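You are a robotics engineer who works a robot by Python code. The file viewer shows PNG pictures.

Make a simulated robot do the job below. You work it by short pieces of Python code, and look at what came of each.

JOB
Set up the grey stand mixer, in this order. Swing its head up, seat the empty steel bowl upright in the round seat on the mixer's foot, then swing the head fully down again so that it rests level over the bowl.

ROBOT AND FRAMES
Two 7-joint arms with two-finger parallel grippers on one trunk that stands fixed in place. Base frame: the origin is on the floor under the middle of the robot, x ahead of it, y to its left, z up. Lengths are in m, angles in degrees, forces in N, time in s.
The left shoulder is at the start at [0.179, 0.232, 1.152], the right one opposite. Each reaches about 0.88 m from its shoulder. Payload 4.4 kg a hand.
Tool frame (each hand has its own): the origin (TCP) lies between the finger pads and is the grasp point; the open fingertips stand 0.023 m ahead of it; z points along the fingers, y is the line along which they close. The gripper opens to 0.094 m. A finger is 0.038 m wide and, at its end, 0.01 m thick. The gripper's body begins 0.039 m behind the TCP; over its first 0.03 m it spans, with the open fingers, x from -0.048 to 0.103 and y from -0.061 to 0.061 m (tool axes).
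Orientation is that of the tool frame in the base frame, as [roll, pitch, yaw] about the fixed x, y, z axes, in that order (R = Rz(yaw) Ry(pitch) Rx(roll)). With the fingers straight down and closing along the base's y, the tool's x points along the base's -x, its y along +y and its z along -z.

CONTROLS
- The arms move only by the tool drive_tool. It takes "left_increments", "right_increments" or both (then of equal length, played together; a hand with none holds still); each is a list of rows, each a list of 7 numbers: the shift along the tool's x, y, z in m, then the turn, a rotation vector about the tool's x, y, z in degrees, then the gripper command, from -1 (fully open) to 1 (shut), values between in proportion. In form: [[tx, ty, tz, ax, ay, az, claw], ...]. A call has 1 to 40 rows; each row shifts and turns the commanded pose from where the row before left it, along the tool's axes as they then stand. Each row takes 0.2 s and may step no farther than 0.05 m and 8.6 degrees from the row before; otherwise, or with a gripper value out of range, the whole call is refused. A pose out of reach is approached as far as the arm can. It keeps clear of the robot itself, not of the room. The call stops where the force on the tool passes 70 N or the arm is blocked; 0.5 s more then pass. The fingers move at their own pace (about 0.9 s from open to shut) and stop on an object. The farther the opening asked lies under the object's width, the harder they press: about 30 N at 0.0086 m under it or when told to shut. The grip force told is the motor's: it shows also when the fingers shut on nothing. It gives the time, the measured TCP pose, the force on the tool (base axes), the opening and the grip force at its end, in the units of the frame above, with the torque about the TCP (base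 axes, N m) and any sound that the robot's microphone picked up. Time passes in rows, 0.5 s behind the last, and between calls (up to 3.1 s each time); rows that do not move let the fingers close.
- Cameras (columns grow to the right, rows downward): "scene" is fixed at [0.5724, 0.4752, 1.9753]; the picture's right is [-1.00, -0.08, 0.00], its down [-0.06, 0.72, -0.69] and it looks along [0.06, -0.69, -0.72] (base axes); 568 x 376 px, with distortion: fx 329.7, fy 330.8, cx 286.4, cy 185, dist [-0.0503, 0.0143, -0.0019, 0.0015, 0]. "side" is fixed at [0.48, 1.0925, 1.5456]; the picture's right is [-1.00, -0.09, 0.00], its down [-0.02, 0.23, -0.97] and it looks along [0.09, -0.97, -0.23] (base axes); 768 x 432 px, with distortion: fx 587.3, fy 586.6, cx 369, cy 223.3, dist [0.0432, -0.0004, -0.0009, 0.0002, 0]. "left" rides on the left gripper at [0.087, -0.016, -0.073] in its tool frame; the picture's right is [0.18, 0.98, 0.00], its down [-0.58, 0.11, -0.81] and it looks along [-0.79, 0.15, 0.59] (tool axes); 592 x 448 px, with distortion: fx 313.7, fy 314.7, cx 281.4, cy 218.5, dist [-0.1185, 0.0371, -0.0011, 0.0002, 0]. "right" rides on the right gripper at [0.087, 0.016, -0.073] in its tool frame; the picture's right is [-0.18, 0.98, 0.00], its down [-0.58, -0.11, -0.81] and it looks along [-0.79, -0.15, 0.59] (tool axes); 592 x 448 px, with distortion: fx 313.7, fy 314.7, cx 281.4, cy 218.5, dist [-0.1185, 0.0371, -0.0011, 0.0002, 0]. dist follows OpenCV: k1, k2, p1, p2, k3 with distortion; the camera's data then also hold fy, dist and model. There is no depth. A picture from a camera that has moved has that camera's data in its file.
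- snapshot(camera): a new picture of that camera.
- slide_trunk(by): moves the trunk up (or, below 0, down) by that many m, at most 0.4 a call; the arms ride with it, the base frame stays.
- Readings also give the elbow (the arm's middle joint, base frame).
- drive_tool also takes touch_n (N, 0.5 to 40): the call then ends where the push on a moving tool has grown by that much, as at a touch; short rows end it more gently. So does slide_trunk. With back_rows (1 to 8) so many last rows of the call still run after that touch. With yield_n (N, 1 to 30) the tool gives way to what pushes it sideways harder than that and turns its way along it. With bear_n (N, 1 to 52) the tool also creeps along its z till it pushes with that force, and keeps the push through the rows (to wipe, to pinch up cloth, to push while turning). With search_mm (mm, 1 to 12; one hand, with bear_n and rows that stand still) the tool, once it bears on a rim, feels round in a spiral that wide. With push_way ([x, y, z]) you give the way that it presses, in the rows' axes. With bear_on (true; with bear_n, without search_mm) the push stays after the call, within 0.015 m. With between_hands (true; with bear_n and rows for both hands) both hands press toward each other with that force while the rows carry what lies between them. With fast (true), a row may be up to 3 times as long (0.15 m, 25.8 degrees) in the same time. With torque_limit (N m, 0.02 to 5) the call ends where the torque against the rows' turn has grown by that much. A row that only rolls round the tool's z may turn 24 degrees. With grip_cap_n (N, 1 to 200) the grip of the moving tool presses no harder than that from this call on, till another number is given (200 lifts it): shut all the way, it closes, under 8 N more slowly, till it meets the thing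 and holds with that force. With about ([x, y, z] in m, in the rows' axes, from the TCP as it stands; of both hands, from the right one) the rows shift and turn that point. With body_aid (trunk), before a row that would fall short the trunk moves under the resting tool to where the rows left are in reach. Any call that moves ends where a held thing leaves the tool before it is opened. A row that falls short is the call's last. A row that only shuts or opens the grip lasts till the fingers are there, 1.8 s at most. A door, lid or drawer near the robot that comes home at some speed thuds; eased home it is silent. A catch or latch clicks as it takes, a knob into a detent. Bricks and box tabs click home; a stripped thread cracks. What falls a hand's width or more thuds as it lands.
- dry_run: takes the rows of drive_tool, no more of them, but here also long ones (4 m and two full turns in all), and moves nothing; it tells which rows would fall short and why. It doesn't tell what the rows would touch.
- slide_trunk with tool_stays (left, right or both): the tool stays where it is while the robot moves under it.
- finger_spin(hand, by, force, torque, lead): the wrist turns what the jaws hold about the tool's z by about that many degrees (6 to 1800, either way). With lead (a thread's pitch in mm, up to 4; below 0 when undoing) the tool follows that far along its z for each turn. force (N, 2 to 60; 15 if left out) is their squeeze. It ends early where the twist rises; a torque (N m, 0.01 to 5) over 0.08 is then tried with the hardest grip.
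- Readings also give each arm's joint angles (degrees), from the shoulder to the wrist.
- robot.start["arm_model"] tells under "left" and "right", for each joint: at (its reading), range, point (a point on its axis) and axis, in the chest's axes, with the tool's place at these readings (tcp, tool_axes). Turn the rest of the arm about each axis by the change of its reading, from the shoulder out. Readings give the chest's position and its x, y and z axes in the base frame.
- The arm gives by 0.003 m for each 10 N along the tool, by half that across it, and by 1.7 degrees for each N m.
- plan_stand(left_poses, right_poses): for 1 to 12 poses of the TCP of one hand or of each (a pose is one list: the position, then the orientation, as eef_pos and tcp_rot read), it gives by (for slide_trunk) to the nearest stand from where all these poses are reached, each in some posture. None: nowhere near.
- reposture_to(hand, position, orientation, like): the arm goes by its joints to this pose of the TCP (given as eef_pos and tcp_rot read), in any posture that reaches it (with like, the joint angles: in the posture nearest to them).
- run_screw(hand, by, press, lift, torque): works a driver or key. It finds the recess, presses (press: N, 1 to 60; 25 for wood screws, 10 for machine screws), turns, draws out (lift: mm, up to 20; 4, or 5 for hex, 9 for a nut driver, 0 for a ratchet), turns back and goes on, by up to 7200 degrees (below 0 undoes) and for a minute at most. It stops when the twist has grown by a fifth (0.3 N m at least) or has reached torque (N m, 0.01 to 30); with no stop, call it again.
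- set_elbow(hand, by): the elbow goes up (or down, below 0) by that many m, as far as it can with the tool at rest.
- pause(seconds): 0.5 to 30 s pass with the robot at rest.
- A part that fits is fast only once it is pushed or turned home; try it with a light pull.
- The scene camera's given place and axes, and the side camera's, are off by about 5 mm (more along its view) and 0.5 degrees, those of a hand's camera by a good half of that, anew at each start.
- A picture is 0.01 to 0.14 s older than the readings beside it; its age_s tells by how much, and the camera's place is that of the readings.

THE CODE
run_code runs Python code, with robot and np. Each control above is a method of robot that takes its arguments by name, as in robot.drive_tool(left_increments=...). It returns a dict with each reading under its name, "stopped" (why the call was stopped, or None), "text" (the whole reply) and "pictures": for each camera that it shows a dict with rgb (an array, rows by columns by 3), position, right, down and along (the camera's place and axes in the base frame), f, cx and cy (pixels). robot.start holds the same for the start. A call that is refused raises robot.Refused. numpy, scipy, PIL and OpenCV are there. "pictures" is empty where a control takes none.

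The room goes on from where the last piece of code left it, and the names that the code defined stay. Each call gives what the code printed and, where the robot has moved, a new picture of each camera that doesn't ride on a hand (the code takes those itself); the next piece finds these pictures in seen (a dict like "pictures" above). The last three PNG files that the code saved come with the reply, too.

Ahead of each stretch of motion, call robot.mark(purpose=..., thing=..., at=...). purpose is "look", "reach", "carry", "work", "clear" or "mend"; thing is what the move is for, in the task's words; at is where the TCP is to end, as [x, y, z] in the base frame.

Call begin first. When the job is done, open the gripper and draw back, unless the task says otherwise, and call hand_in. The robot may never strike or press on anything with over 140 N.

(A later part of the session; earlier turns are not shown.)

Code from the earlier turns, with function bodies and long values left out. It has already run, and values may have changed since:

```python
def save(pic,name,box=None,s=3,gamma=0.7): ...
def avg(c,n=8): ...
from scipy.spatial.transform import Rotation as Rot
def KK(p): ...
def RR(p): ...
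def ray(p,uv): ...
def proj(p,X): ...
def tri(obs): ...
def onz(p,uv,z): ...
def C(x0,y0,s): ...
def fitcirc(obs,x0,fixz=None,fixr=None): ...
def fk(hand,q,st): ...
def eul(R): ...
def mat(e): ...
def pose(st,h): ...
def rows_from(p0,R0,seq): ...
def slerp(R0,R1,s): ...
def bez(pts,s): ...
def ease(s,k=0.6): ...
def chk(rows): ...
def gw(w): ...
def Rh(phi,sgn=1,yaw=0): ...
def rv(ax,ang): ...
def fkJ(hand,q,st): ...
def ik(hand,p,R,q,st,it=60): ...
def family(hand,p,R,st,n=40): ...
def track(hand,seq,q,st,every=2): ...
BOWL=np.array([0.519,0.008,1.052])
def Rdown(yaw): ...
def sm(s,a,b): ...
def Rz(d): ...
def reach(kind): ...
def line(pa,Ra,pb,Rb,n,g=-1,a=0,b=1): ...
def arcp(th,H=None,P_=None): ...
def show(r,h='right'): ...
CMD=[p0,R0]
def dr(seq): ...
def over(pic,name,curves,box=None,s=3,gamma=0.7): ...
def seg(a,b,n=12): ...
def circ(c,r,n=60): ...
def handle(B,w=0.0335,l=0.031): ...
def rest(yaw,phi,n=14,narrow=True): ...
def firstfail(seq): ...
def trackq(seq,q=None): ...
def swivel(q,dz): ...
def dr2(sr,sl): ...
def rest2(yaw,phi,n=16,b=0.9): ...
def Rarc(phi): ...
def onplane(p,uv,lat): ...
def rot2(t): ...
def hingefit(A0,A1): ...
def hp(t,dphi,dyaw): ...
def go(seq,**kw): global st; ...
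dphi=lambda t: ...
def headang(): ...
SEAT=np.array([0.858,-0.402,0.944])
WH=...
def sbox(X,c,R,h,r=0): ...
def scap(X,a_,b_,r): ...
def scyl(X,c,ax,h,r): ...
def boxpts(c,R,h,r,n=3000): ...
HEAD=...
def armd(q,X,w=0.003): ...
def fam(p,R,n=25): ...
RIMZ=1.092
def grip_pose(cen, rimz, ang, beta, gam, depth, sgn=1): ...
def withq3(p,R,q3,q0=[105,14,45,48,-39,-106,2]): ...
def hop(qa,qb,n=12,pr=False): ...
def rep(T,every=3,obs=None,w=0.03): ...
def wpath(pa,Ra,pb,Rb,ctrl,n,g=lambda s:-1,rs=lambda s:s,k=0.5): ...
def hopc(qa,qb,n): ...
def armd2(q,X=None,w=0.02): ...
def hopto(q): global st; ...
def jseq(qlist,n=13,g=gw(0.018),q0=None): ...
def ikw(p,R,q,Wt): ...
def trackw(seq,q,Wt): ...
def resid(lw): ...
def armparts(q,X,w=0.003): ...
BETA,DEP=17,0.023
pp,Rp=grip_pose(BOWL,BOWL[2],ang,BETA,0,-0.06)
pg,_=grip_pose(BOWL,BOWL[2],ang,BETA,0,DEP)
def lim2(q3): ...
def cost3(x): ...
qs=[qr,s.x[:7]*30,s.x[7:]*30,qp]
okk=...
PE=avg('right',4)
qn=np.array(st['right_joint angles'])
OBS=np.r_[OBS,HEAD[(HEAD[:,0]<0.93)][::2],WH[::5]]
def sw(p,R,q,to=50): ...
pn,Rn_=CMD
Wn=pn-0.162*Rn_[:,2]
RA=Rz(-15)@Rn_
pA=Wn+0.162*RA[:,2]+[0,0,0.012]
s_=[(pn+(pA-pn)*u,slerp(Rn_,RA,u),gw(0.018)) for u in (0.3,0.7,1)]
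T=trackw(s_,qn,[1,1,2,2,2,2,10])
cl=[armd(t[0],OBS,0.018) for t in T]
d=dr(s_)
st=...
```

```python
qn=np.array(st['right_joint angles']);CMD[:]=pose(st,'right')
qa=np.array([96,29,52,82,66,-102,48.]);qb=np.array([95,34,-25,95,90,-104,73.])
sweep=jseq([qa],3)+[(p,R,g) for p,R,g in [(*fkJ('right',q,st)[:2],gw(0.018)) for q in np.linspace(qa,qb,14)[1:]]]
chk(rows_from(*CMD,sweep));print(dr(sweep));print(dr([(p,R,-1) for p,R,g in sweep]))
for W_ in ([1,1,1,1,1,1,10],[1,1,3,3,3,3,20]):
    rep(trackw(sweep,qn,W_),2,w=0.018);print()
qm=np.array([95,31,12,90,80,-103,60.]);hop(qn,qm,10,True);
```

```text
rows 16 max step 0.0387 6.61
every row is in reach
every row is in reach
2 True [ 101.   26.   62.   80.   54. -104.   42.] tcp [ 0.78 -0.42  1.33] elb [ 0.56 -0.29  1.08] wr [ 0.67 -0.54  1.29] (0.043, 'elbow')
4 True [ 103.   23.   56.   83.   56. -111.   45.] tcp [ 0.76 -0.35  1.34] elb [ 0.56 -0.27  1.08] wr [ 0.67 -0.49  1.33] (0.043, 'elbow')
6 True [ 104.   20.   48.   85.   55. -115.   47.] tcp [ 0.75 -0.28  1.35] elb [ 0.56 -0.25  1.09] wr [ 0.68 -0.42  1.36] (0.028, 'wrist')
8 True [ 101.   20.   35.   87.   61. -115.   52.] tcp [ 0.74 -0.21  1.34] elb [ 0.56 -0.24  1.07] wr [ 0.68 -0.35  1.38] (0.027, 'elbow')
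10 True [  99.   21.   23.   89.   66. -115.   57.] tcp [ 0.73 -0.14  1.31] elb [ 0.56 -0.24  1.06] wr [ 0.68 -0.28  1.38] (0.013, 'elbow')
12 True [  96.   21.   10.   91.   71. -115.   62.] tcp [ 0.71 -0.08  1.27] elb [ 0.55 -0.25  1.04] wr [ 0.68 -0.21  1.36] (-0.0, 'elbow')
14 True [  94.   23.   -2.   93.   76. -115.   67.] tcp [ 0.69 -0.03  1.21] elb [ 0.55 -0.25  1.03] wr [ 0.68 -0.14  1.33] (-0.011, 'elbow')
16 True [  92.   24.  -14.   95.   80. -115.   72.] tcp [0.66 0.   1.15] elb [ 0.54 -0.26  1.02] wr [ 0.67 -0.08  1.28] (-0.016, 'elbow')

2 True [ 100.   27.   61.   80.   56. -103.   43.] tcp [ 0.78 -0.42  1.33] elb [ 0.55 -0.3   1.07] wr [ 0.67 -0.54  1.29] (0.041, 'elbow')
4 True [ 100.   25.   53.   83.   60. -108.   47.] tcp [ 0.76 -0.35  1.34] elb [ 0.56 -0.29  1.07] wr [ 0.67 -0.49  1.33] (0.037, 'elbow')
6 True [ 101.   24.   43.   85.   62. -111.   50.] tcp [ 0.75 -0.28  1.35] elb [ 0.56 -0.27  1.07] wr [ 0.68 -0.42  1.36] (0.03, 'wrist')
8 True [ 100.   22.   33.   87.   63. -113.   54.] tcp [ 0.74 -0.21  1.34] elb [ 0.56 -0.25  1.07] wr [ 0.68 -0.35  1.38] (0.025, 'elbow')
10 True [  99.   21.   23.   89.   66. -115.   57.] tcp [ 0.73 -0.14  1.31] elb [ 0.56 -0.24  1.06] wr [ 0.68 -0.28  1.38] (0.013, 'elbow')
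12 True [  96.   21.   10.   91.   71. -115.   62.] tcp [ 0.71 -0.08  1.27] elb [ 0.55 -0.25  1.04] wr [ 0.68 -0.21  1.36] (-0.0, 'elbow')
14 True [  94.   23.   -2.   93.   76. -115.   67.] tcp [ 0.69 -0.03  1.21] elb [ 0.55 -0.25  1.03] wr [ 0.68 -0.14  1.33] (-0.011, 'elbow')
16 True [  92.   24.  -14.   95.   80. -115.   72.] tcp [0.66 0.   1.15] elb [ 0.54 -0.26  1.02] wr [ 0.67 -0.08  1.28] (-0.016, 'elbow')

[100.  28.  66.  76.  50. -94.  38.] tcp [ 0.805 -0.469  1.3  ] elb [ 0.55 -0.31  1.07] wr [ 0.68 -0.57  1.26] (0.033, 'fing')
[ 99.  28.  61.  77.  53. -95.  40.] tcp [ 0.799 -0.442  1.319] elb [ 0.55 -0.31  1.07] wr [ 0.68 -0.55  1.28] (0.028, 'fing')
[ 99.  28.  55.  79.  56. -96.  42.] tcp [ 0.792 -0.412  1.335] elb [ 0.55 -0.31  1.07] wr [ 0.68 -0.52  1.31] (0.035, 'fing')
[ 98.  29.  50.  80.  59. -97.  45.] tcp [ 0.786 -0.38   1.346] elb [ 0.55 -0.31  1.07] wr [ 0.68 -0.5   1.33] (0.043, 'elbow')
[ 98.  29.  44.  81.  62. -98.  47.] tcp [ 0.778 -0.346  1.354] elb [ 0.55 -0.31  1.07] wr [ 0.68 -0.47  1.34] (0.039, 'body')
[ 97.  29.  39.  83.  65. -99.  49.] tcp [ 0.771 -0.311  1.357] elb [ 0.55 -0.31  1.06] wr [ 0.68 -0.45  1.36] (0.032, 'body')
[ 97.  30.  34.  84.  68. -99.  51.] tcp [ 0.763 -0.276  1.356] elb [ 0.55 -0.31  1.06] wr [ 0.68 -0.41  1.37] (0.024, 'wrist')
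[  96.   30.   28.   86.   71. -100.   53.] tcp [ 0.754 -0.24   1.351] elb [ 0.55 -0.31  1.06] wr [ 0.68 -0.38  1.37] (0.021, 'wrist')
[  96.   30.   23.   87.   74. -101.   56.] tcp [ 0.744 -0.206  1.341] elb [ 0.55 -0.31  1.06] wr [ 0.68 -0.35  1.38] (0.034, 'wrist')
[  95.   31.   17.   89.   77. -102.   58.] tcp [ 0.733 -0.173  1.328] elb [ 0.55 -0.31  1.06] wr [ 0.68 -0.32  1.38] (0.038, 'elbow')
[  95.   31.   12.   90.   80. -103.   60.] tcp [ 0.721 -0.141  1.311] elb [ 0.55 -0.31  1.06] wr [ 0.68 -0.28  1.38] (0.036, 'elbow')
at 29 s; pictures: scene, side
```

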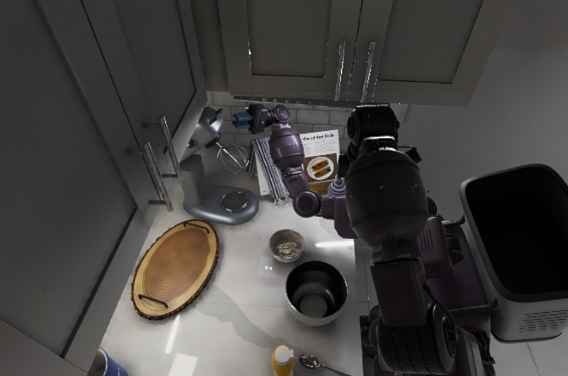

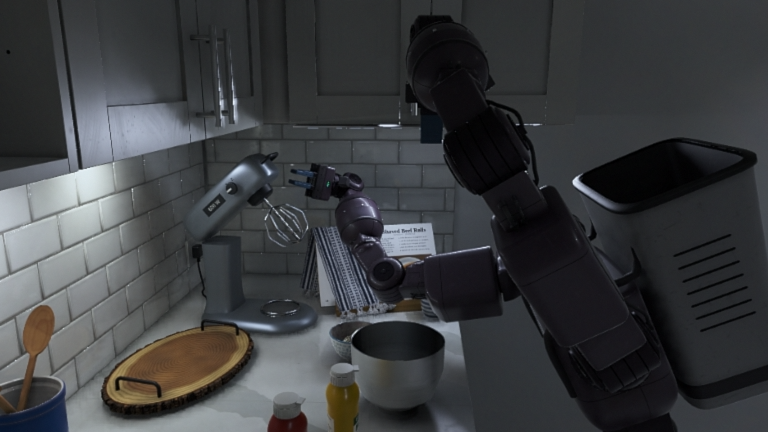

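```python
from scipy.interpolate import PchipInterpolator
qe,ok=withq3(pp,Rp,-53,[115,27,-53,110,83,-113,105]);print(qe.round(1))
keys=np.array([qn,[96,28,53,82,63,-106,50],[95.5,28,18,87,77,-114,75],[100,28,-20,96,84,-114,93],qe])
Pk=np.array([fkJ('right',q,st)[0] for q in keys]);u=np.r_[0,np.cumsum(np.linalg.norm(np.diff(Pk,axis=0),axis=1))];u/=u[-1]
sp=PchipInterpolator(u,keys);n=26
sweep=[(*fkJ('right',sp(ease(i/n,0.5)),st)[:2],gw(0.018+0.022*sm(i/n,0.6,0.9))) for i in range(1,n+1)]
sweep[-1]=(pp,Rp,sweep[-1][2])
chk(rows_from(*CMD,sweep));d=dr(sweep);print(d)
T=trackw(sweep,qn,[1,1,1,1,1,1,10]);rep(T,2,w=0.04);mc=min(armd(t[0],OBS,0.018)[0] for t in T);print(mc)
if d.startswith('every') and mc>0.024 and np.linalg.norm(np.array(rows_from(*CMD,sweep))[:,3:6],axis=1).max()<8.6:
    r=go(sweep[:11])
    e=r['right_elbow']
    if not r['stopped'] and -0.345<e[1]<-0.26 and np.linalg.norm(np.array(r['right_eef_pos'])-sweep[10][0])<0.01:
        r=go(sweep[11:])
PE=avg('right',4);over(PE,'r.png',[circ(BOWL,0.092,120)],None,2)
```

```text
[ 113.7   25.6  -53.   111.7   80.9 -115.1  105.1]
rows 26 max step 0.0346 6.01
every row is in reach
2 True [ 100.   27.   64.   78.   52. -101.   41.] tcp [ 0.79 -0.44  1.31] elb [ 0.55 -0.3   1.07] wr [ 0.67 -0.55  1.27] (0.039, 'elbow')
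4 True [ 100.   26.   61.   81.   55. -109.   45.] tcp [ 0.77 -0.4   1.31] elb [ 0.55 -0.29  1.07] wr [ 0.67 -0.53  1.29] (0.035, 'elbow')
6 True [ 101.   24.   56.   83.   57. -115.   50.] tcp [ 0.76 -0.35  1.32] elb [ 0.56 -0.27  1.07] wr [ 0.67 -0.49  1.32] (0.034, 'elbow')
8 True [  98.   25.   43.   84.   65. -115.   59.] tcp [ 0.75 -0.29  1.32] elb [ 0.55 -0.28  1.06] wr [ 0.68 -0.44  1.34] (0.026, 'elbow')
10 True [  96.   26.   30.   86.   72. -115.   68.] tcp [ 0.74 -0.23  1.31] elb [ 0.55 -0.29  1.05] wr [ 0.69 -0.37  1.36] (0.024, 'elbow')
12 True [  96.   27.   19.   87.   76. -115.   75.] tcp [ 0.72 -0.16  1.29] elb [ 0.55 -0.29  1.05] wr [ 0.69 -0.3   1.37] (0.022, 'elbow')
14 True [  96.   27.    7.   89.   79. -115.   81.] tcp [ 0.71 -0.1   1.27] elb [ 0.55 -0.28  1.05] wr [ 0.69 -0.23  1.37] (0.02, 'elbow')
16 True [  97.   27.   -4.   92.   82. -115.   86.] tcp [ 0.68 -0.04  1.24] elb [ 0.55 -0.27  1.06] wr [ 0.67 -0.15  1.36] (0.022, 'elbow')
18 True [  99.   27.  -15.   95.   83. -115.   91.] tcp [0.65 0.   1.21] elb [ 0.56 -0.26  1.07] wr [ 0.65 -0.08  1.35] (0.026, 'elbow')
20 True [ 101.   27.  -26.   99.   83. -115.   96.] tcp [0.62 0.04 1.18] elb [ 0.56 -0.25  1.08] wr [ 0.61 -0.02  1.33] (0.035, 'elbow')
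22 True [ 106.   27.  -37.  103.   83. -115.  100.] tcp [0.58 0.07 1.15] elb [ 0.56 -0.24  1.1 ] wr [0.56 0.04 1.31] (0.055, 'elbow')
24 True [ 110.   26.  -46.  108.   82. -115.  103.] tcp [0.54 0.09 1.13] elb [ 0.56 -0.23  1.13] wr [0.51 0.08 1.29] (0.052, 'fing')
26 True [ 114.   26.  -53.  112.   81. -115.  105.] tcp [0.52 0.1  1.11] elb [ 0.56 -0.21  1.15] wr [0.47 0.1  1.27] (0.033, 'fing')
0.02
at 29 s; pictures: scene, side, r.png
```

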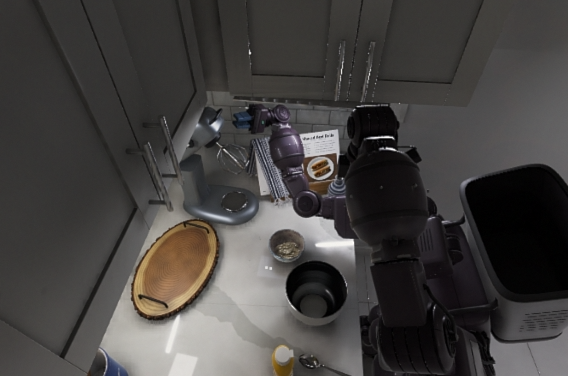

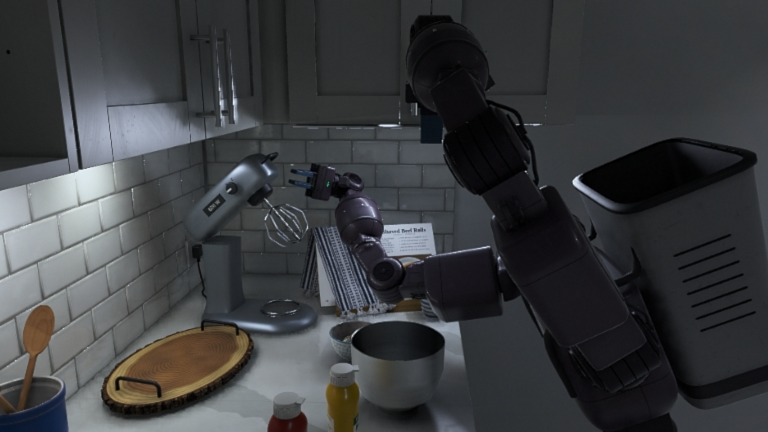

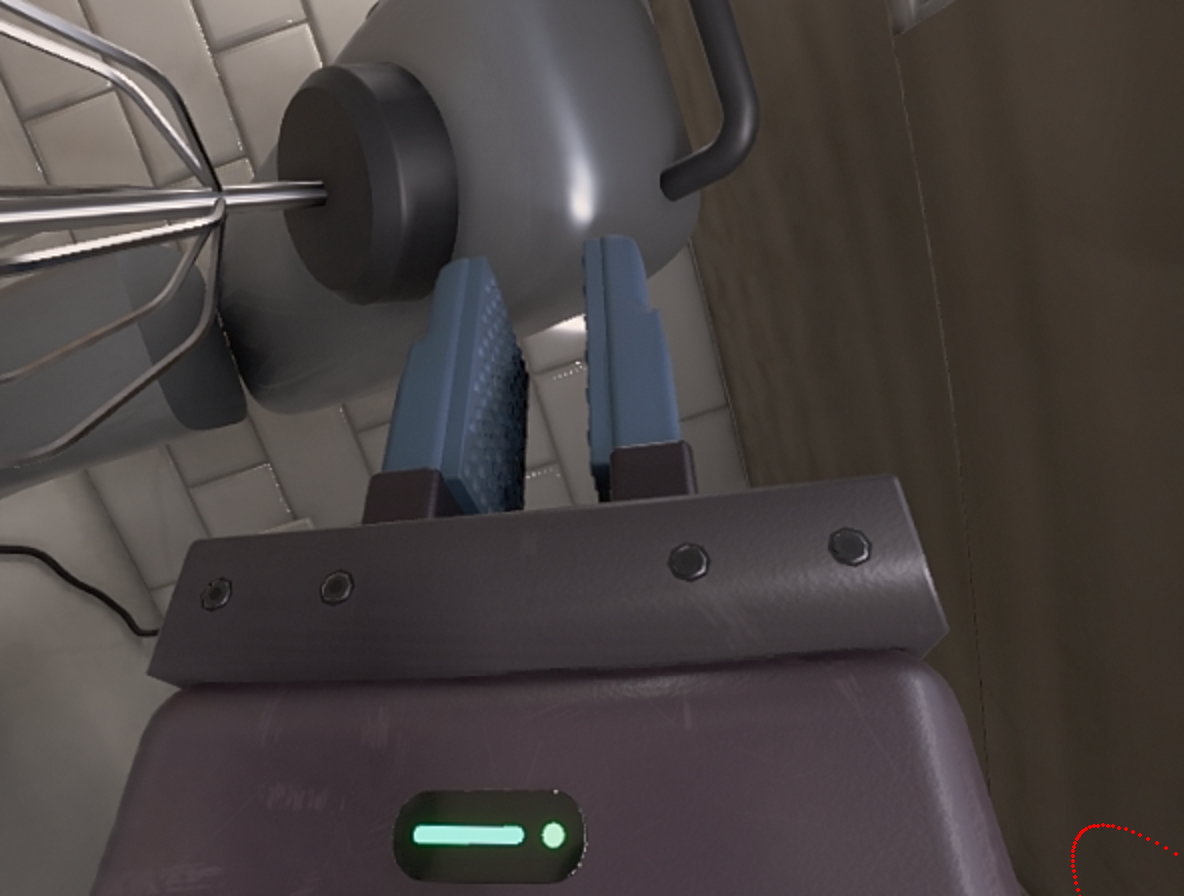

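```python
for i0,i1 in [(0,7),(7,13),(13,26)]:
    r=go(sweep[i0:i1]);e=r['right_elbow']
    if r['stopped'] or not(-0.36<e[1]<-0.255) or np.linalg.norm(np.array(r['right_eef_pos'])-sweep[i1-1][0])>0.01: break
PE=avg('right',4);over(PE,'r.png',[circ(BOWL,0.092,120)],None,2)
```

```text
t 30.7 stop None pos [0.7501, -0.3227, 1.3161] rot [94.4, 3.1, 153.6] F [1.2, 0.5, -0.2] T [-0.01, 0.01, 0.04] w 0.0178 0.1 
   q [90.4, 34.2, 35.1, 83.8, 77.9, -101.3, 60.2] elb [0.5321, -0.3482, 1.0393] chest [0.1406, 0.0007, 1.1238] {"right joints allow a turn about the tool's z of": [110.0, -230.0]}
t 32.4 stop None pos [0.7167, -0.1323, 1.2794] rot [124.0, -6.5, 166.0] F [-0.5, -0.2, 0.0] T [0.0, 0.02, 0.01] w 0.0178 0.1 
   q [94.6, 41.6, -3.4, 88.0, 93.4, -98.9, 79.4] elb [0.5373, -0.3642, 1.0778] chest [0.139, -0.0002, 1.1258] {"right joints allow a turn about the tool's z of": [90.0, -250.0]}
at 32 s; pictures: scene, side, r.png
```

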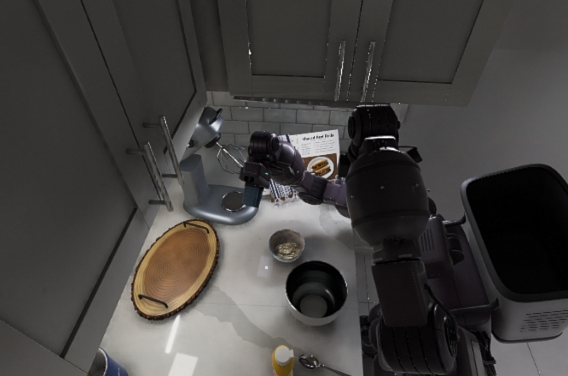

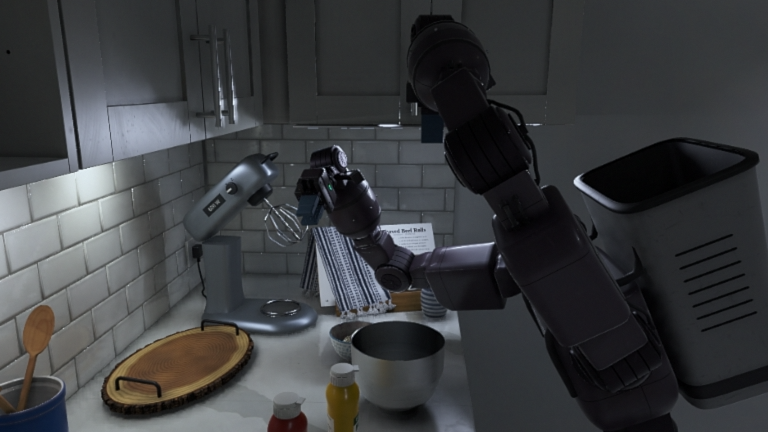

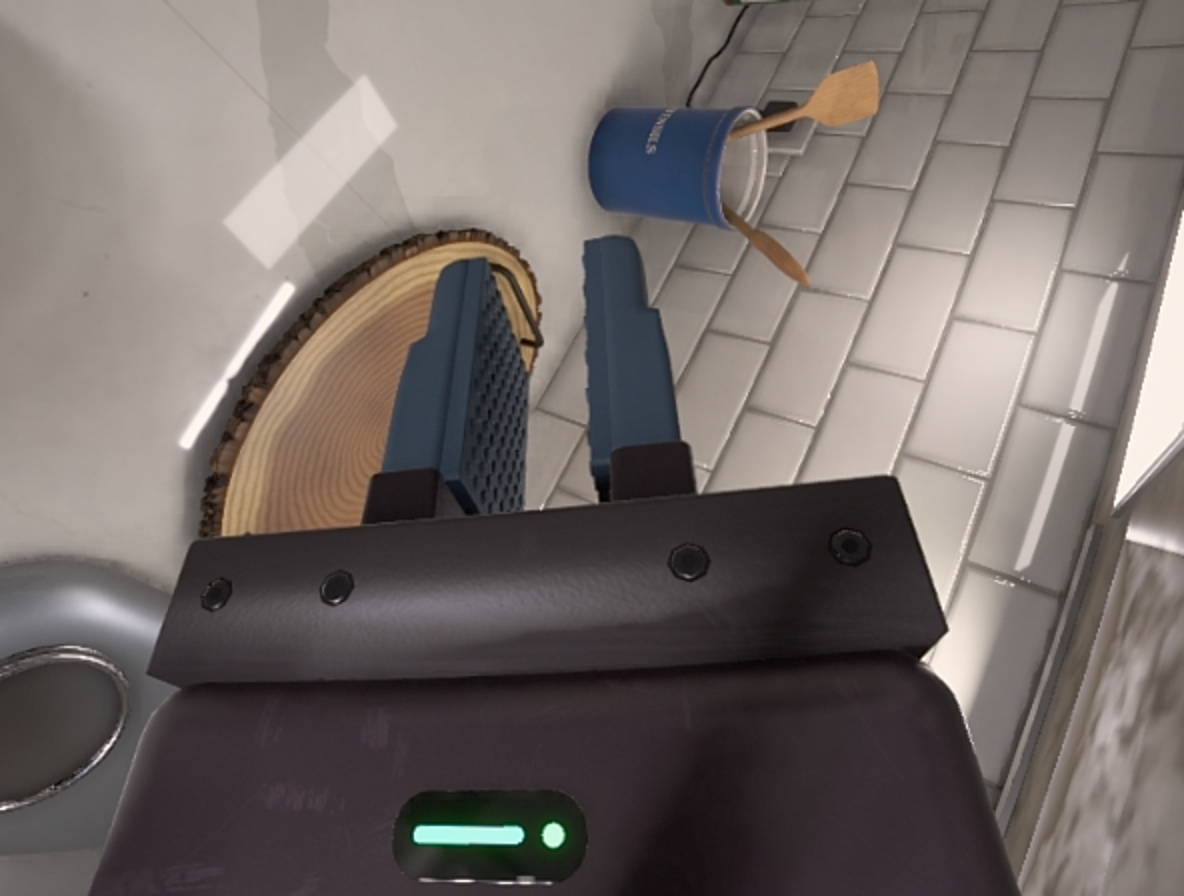

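```python
PSEAT=PE
d=dr(sweep[13:]);print(d)
if d.startswith('every'): r=go(sweep[13:])
PE=avg('right',4);over(PE,'r.png',[circ(BOWL,0.092,180)],None,2)
Dn=avg('side',6);pm,Rm=pose(st,'right');w=st['right_grip_width']/2
tips=np.array([pm+Rm@[x,y,0.023] for x in [-.019,.019] for y in [-w-.01,-w,w,w+.01]])
over(Dn,'b.png',[circ(BOWL,0.092),tips],(320,220,480,420),5,0.55)
over(avg('scene',6),'a.png',[circ(BOWL,0.092),tips],(260,220,390,350),7,0.55)
```

```text
every row is in reach
t 35.5 stop None pos [0.5168, 0.0973, 1.1117] rot [-179.9, 16.9, -180.0] F [0.5, -0.5, 0.6] T [0.03, 0.02, 0.04] w 0.0398 0.0 
   q [125.5, 32.7, -66.4, 112.5, 90.0, -100.1, 107.0] elb [0.5517, -0.241, 1.2267] chest [0.1409, -0.0005, 1.1242] {"right joints allow a turn about the tool's z of": [60.0, -270.0]}
at 35 s; pictures: scene, side, r.png, b.png, a.png
```

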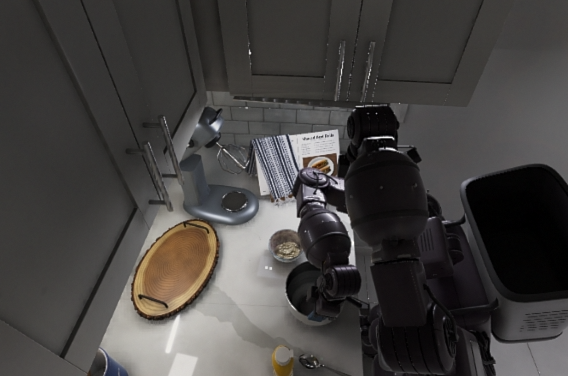

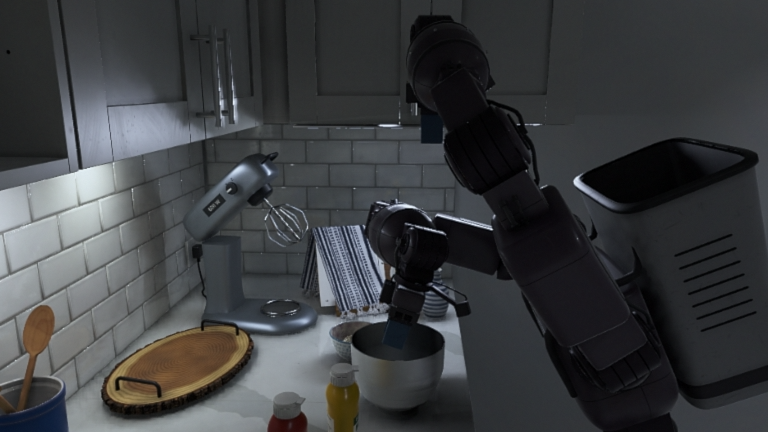

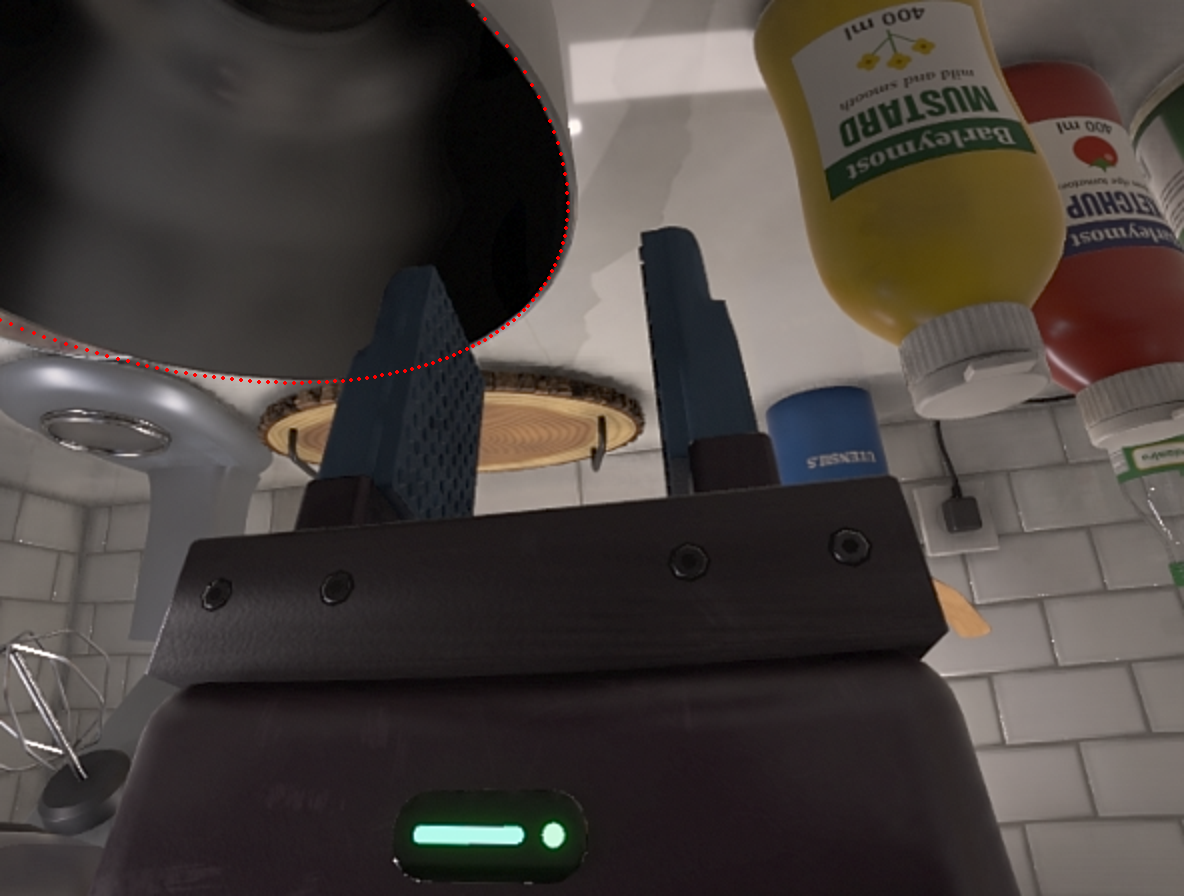

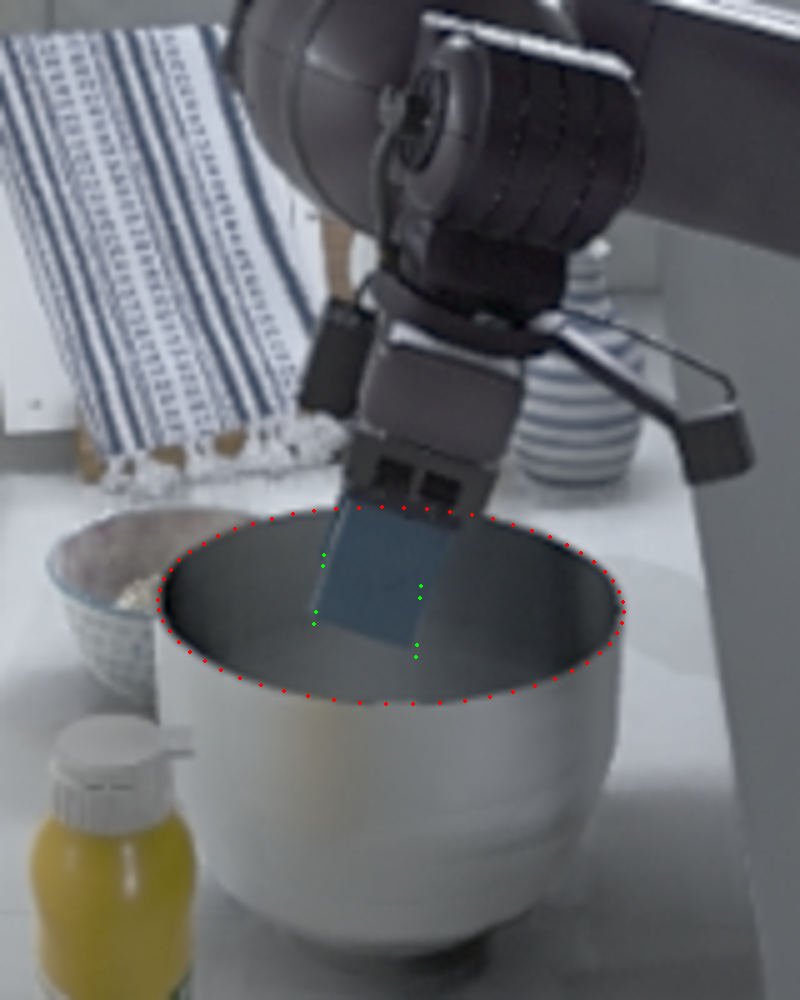

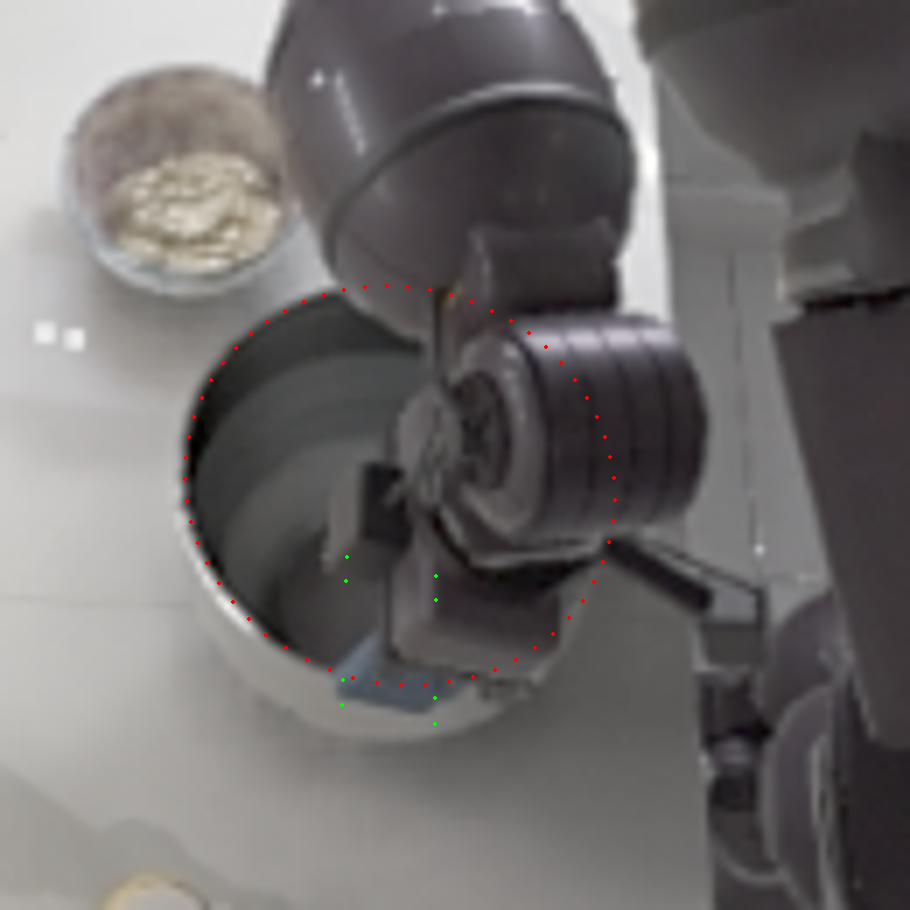

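```python
pg=np.array([0.5195,0.0985,1.029]);pa,Ra=CMD
s_=[(pa+(pg-pa)*ease(i/7,0.8),Rp,gw(0.04-0.018*sm(i/7,0.5,1))) for i in range(1,8)]
d=dr(s_);print(d)
if d.startswith('every'):
    r=go(s_)
    if np.linalg.norm(r['right_force'])<3: r=go([(pg,Rp,1)],grip_cap_n=200)
PG=avg('right',4);over(PG,'r.png',[circ(BOWL,0.092,180)],None,2)
Dn=avg('side',6);over(Dn,'b.png',[circ(BOWL,0.092)],(320,220,480,420),5,0.55)
Sn=avg('scene',6);over(Sn,'a.png',[circ(BOWL,0.092)],(260,220,390,350),7,0.55)
```

```text
every row is in reach
t 37.9 stop None pos [0.5175, 0.098, 1.0298] rot [180.0, 16.9, 179.9] F [-0.7, 0.4, -0.2] T [0.0, 0.01, -0.04] w 0.0216 0.0 
   q [118.7, 31.0, -72.3, 115.3, 81.1, -96.0, 109.4] elb [0.5607, -0.237, 1.1802] chest [0.14, -0.0007, 1.1255] {"right joints allow a turn about the tool's z of": [60.0, -280.0]}
t 38.9 stop None pos [0.5177, 0.0973, 1.0287] rot [-178.4, 16.9, 179.9] F [-3.4, -0.6, 4.6] T [-0.72, -0.01, -0.26] w 0.007 29.7 
   q [119.2, 30.7, -72.6, 114.7, 81.9, -97.0, 109.5] elb [0.5605, -0.2342, 1.1768] chest [0.1398, -0.0005, 1.1255] {'right_mean force': [-1.22, -0.25, 1.85], "right joints allow a turn about the tool's z of": [60.0, -280.0]}
at 39 s; pictures: scene, side, r.png, b.png, a.png
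```

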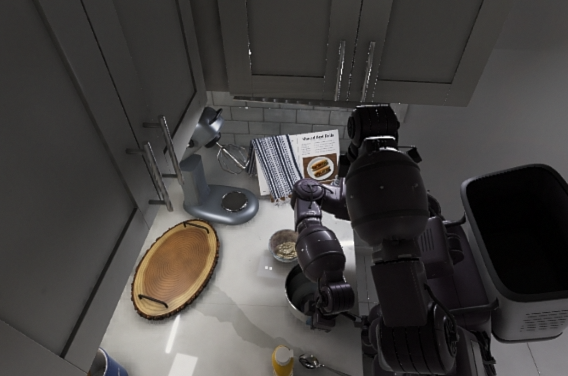

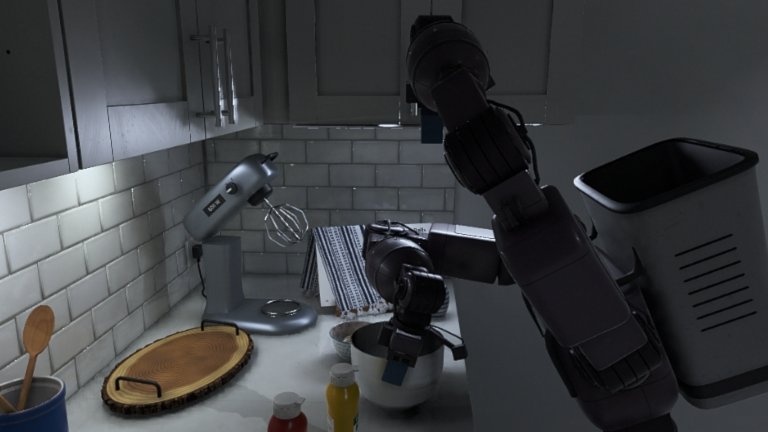

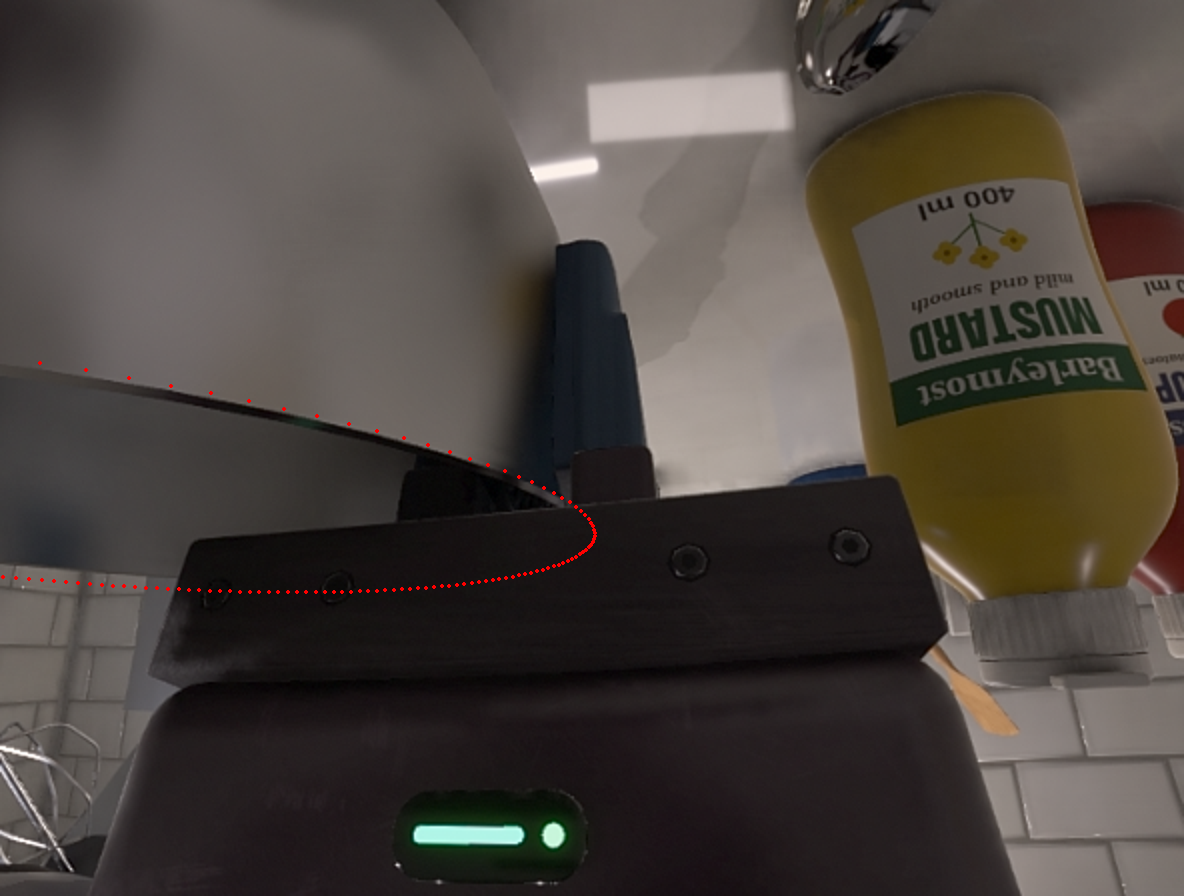

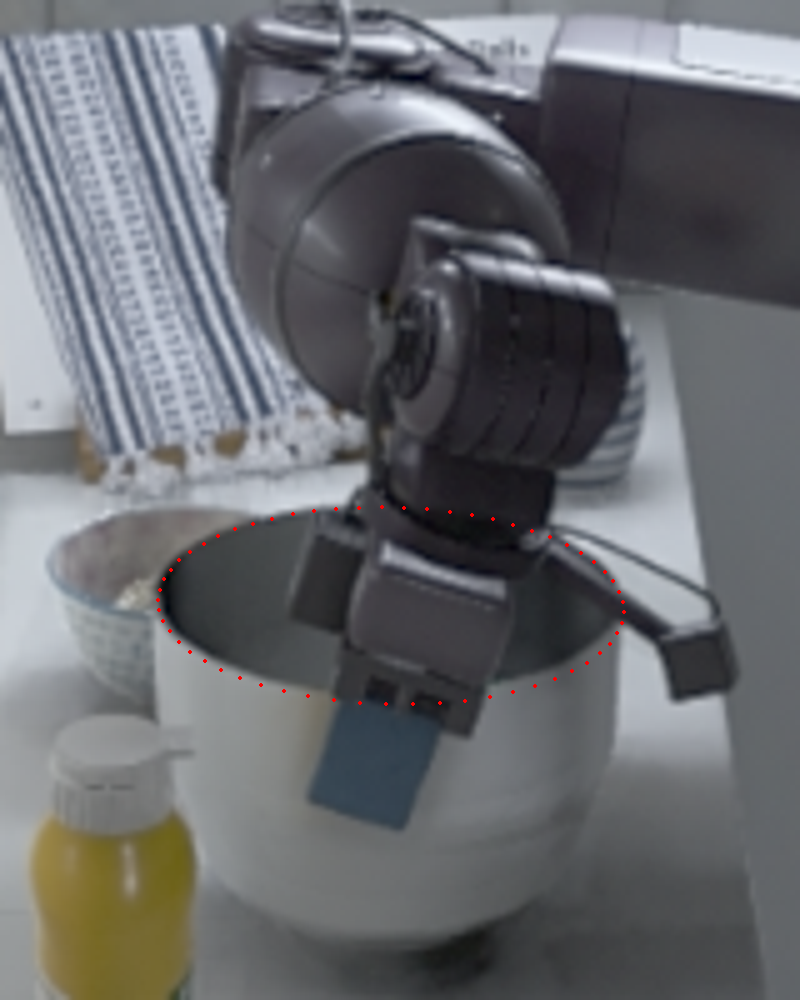

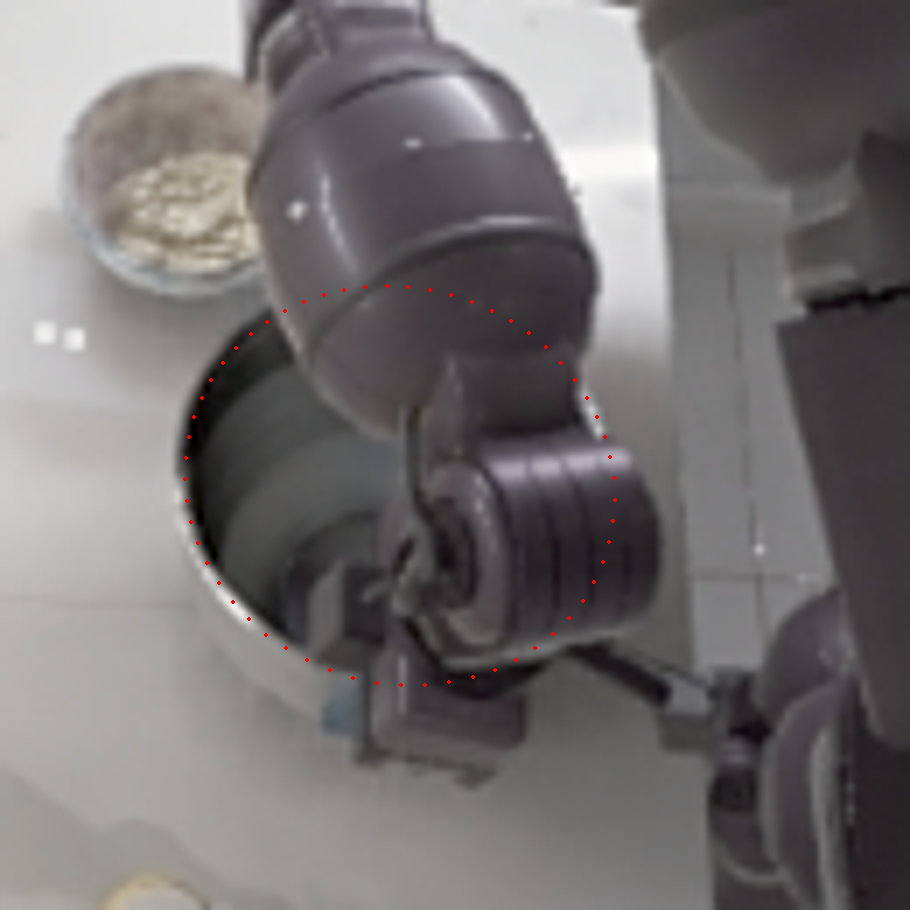

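```python
robot.mark(purpose='carry',thing="the empty steel bowl",at=list(map(float,grip_pose(SEAT,RIMZ,172.4-95,BETA,3,DEP)[0])))
pa,Ra=CMD;Rb=Rot.from_euler('x',-3,degrees=True).as_matrix()@Ra
s_=[(bez([pa,pa+[0,0,0.06],pa+[0.03,-0.01,0.085]],ease(i/7,0.8)),slerp(Ra,Rb,min(1,i/3)),1) for i in range(1,8)]
d=dr(s_);print(d)
if d.startswith('every'): r=go(s_)
PG=avg('right',4);save(PG,'r.png',None,2)
Dn=avg('side',8);save(Dn,'b.png',(310,230,470,420),6,0.55)
Sn=avg('scene',8);save(Sn,'a.png',(250,220,380,350),7,0.55)
Ln=avg('left',4)
```

```text
every row is in reach
t 40.7 stop None pos [0.5497, 0.0871, 1.1135] rot [-177.3, 17.0, -179.0] F [0.3, -0.3, -5.3] T [0.46, -0.03, 0.0] w 0.0072 29.7 
   q [127.7, 35.1, -70.4, 108.5, 91.1, -98.3, 100.6] elb [0.546, -0.2497, 1.2438] chest [0.1404, -0.0008, 1.1252] {"right joints allow a turn about the tool's z of": [70.0, -270.0]}
at 41 s; pictures: scene, side, r.png, b.png, a.png
```

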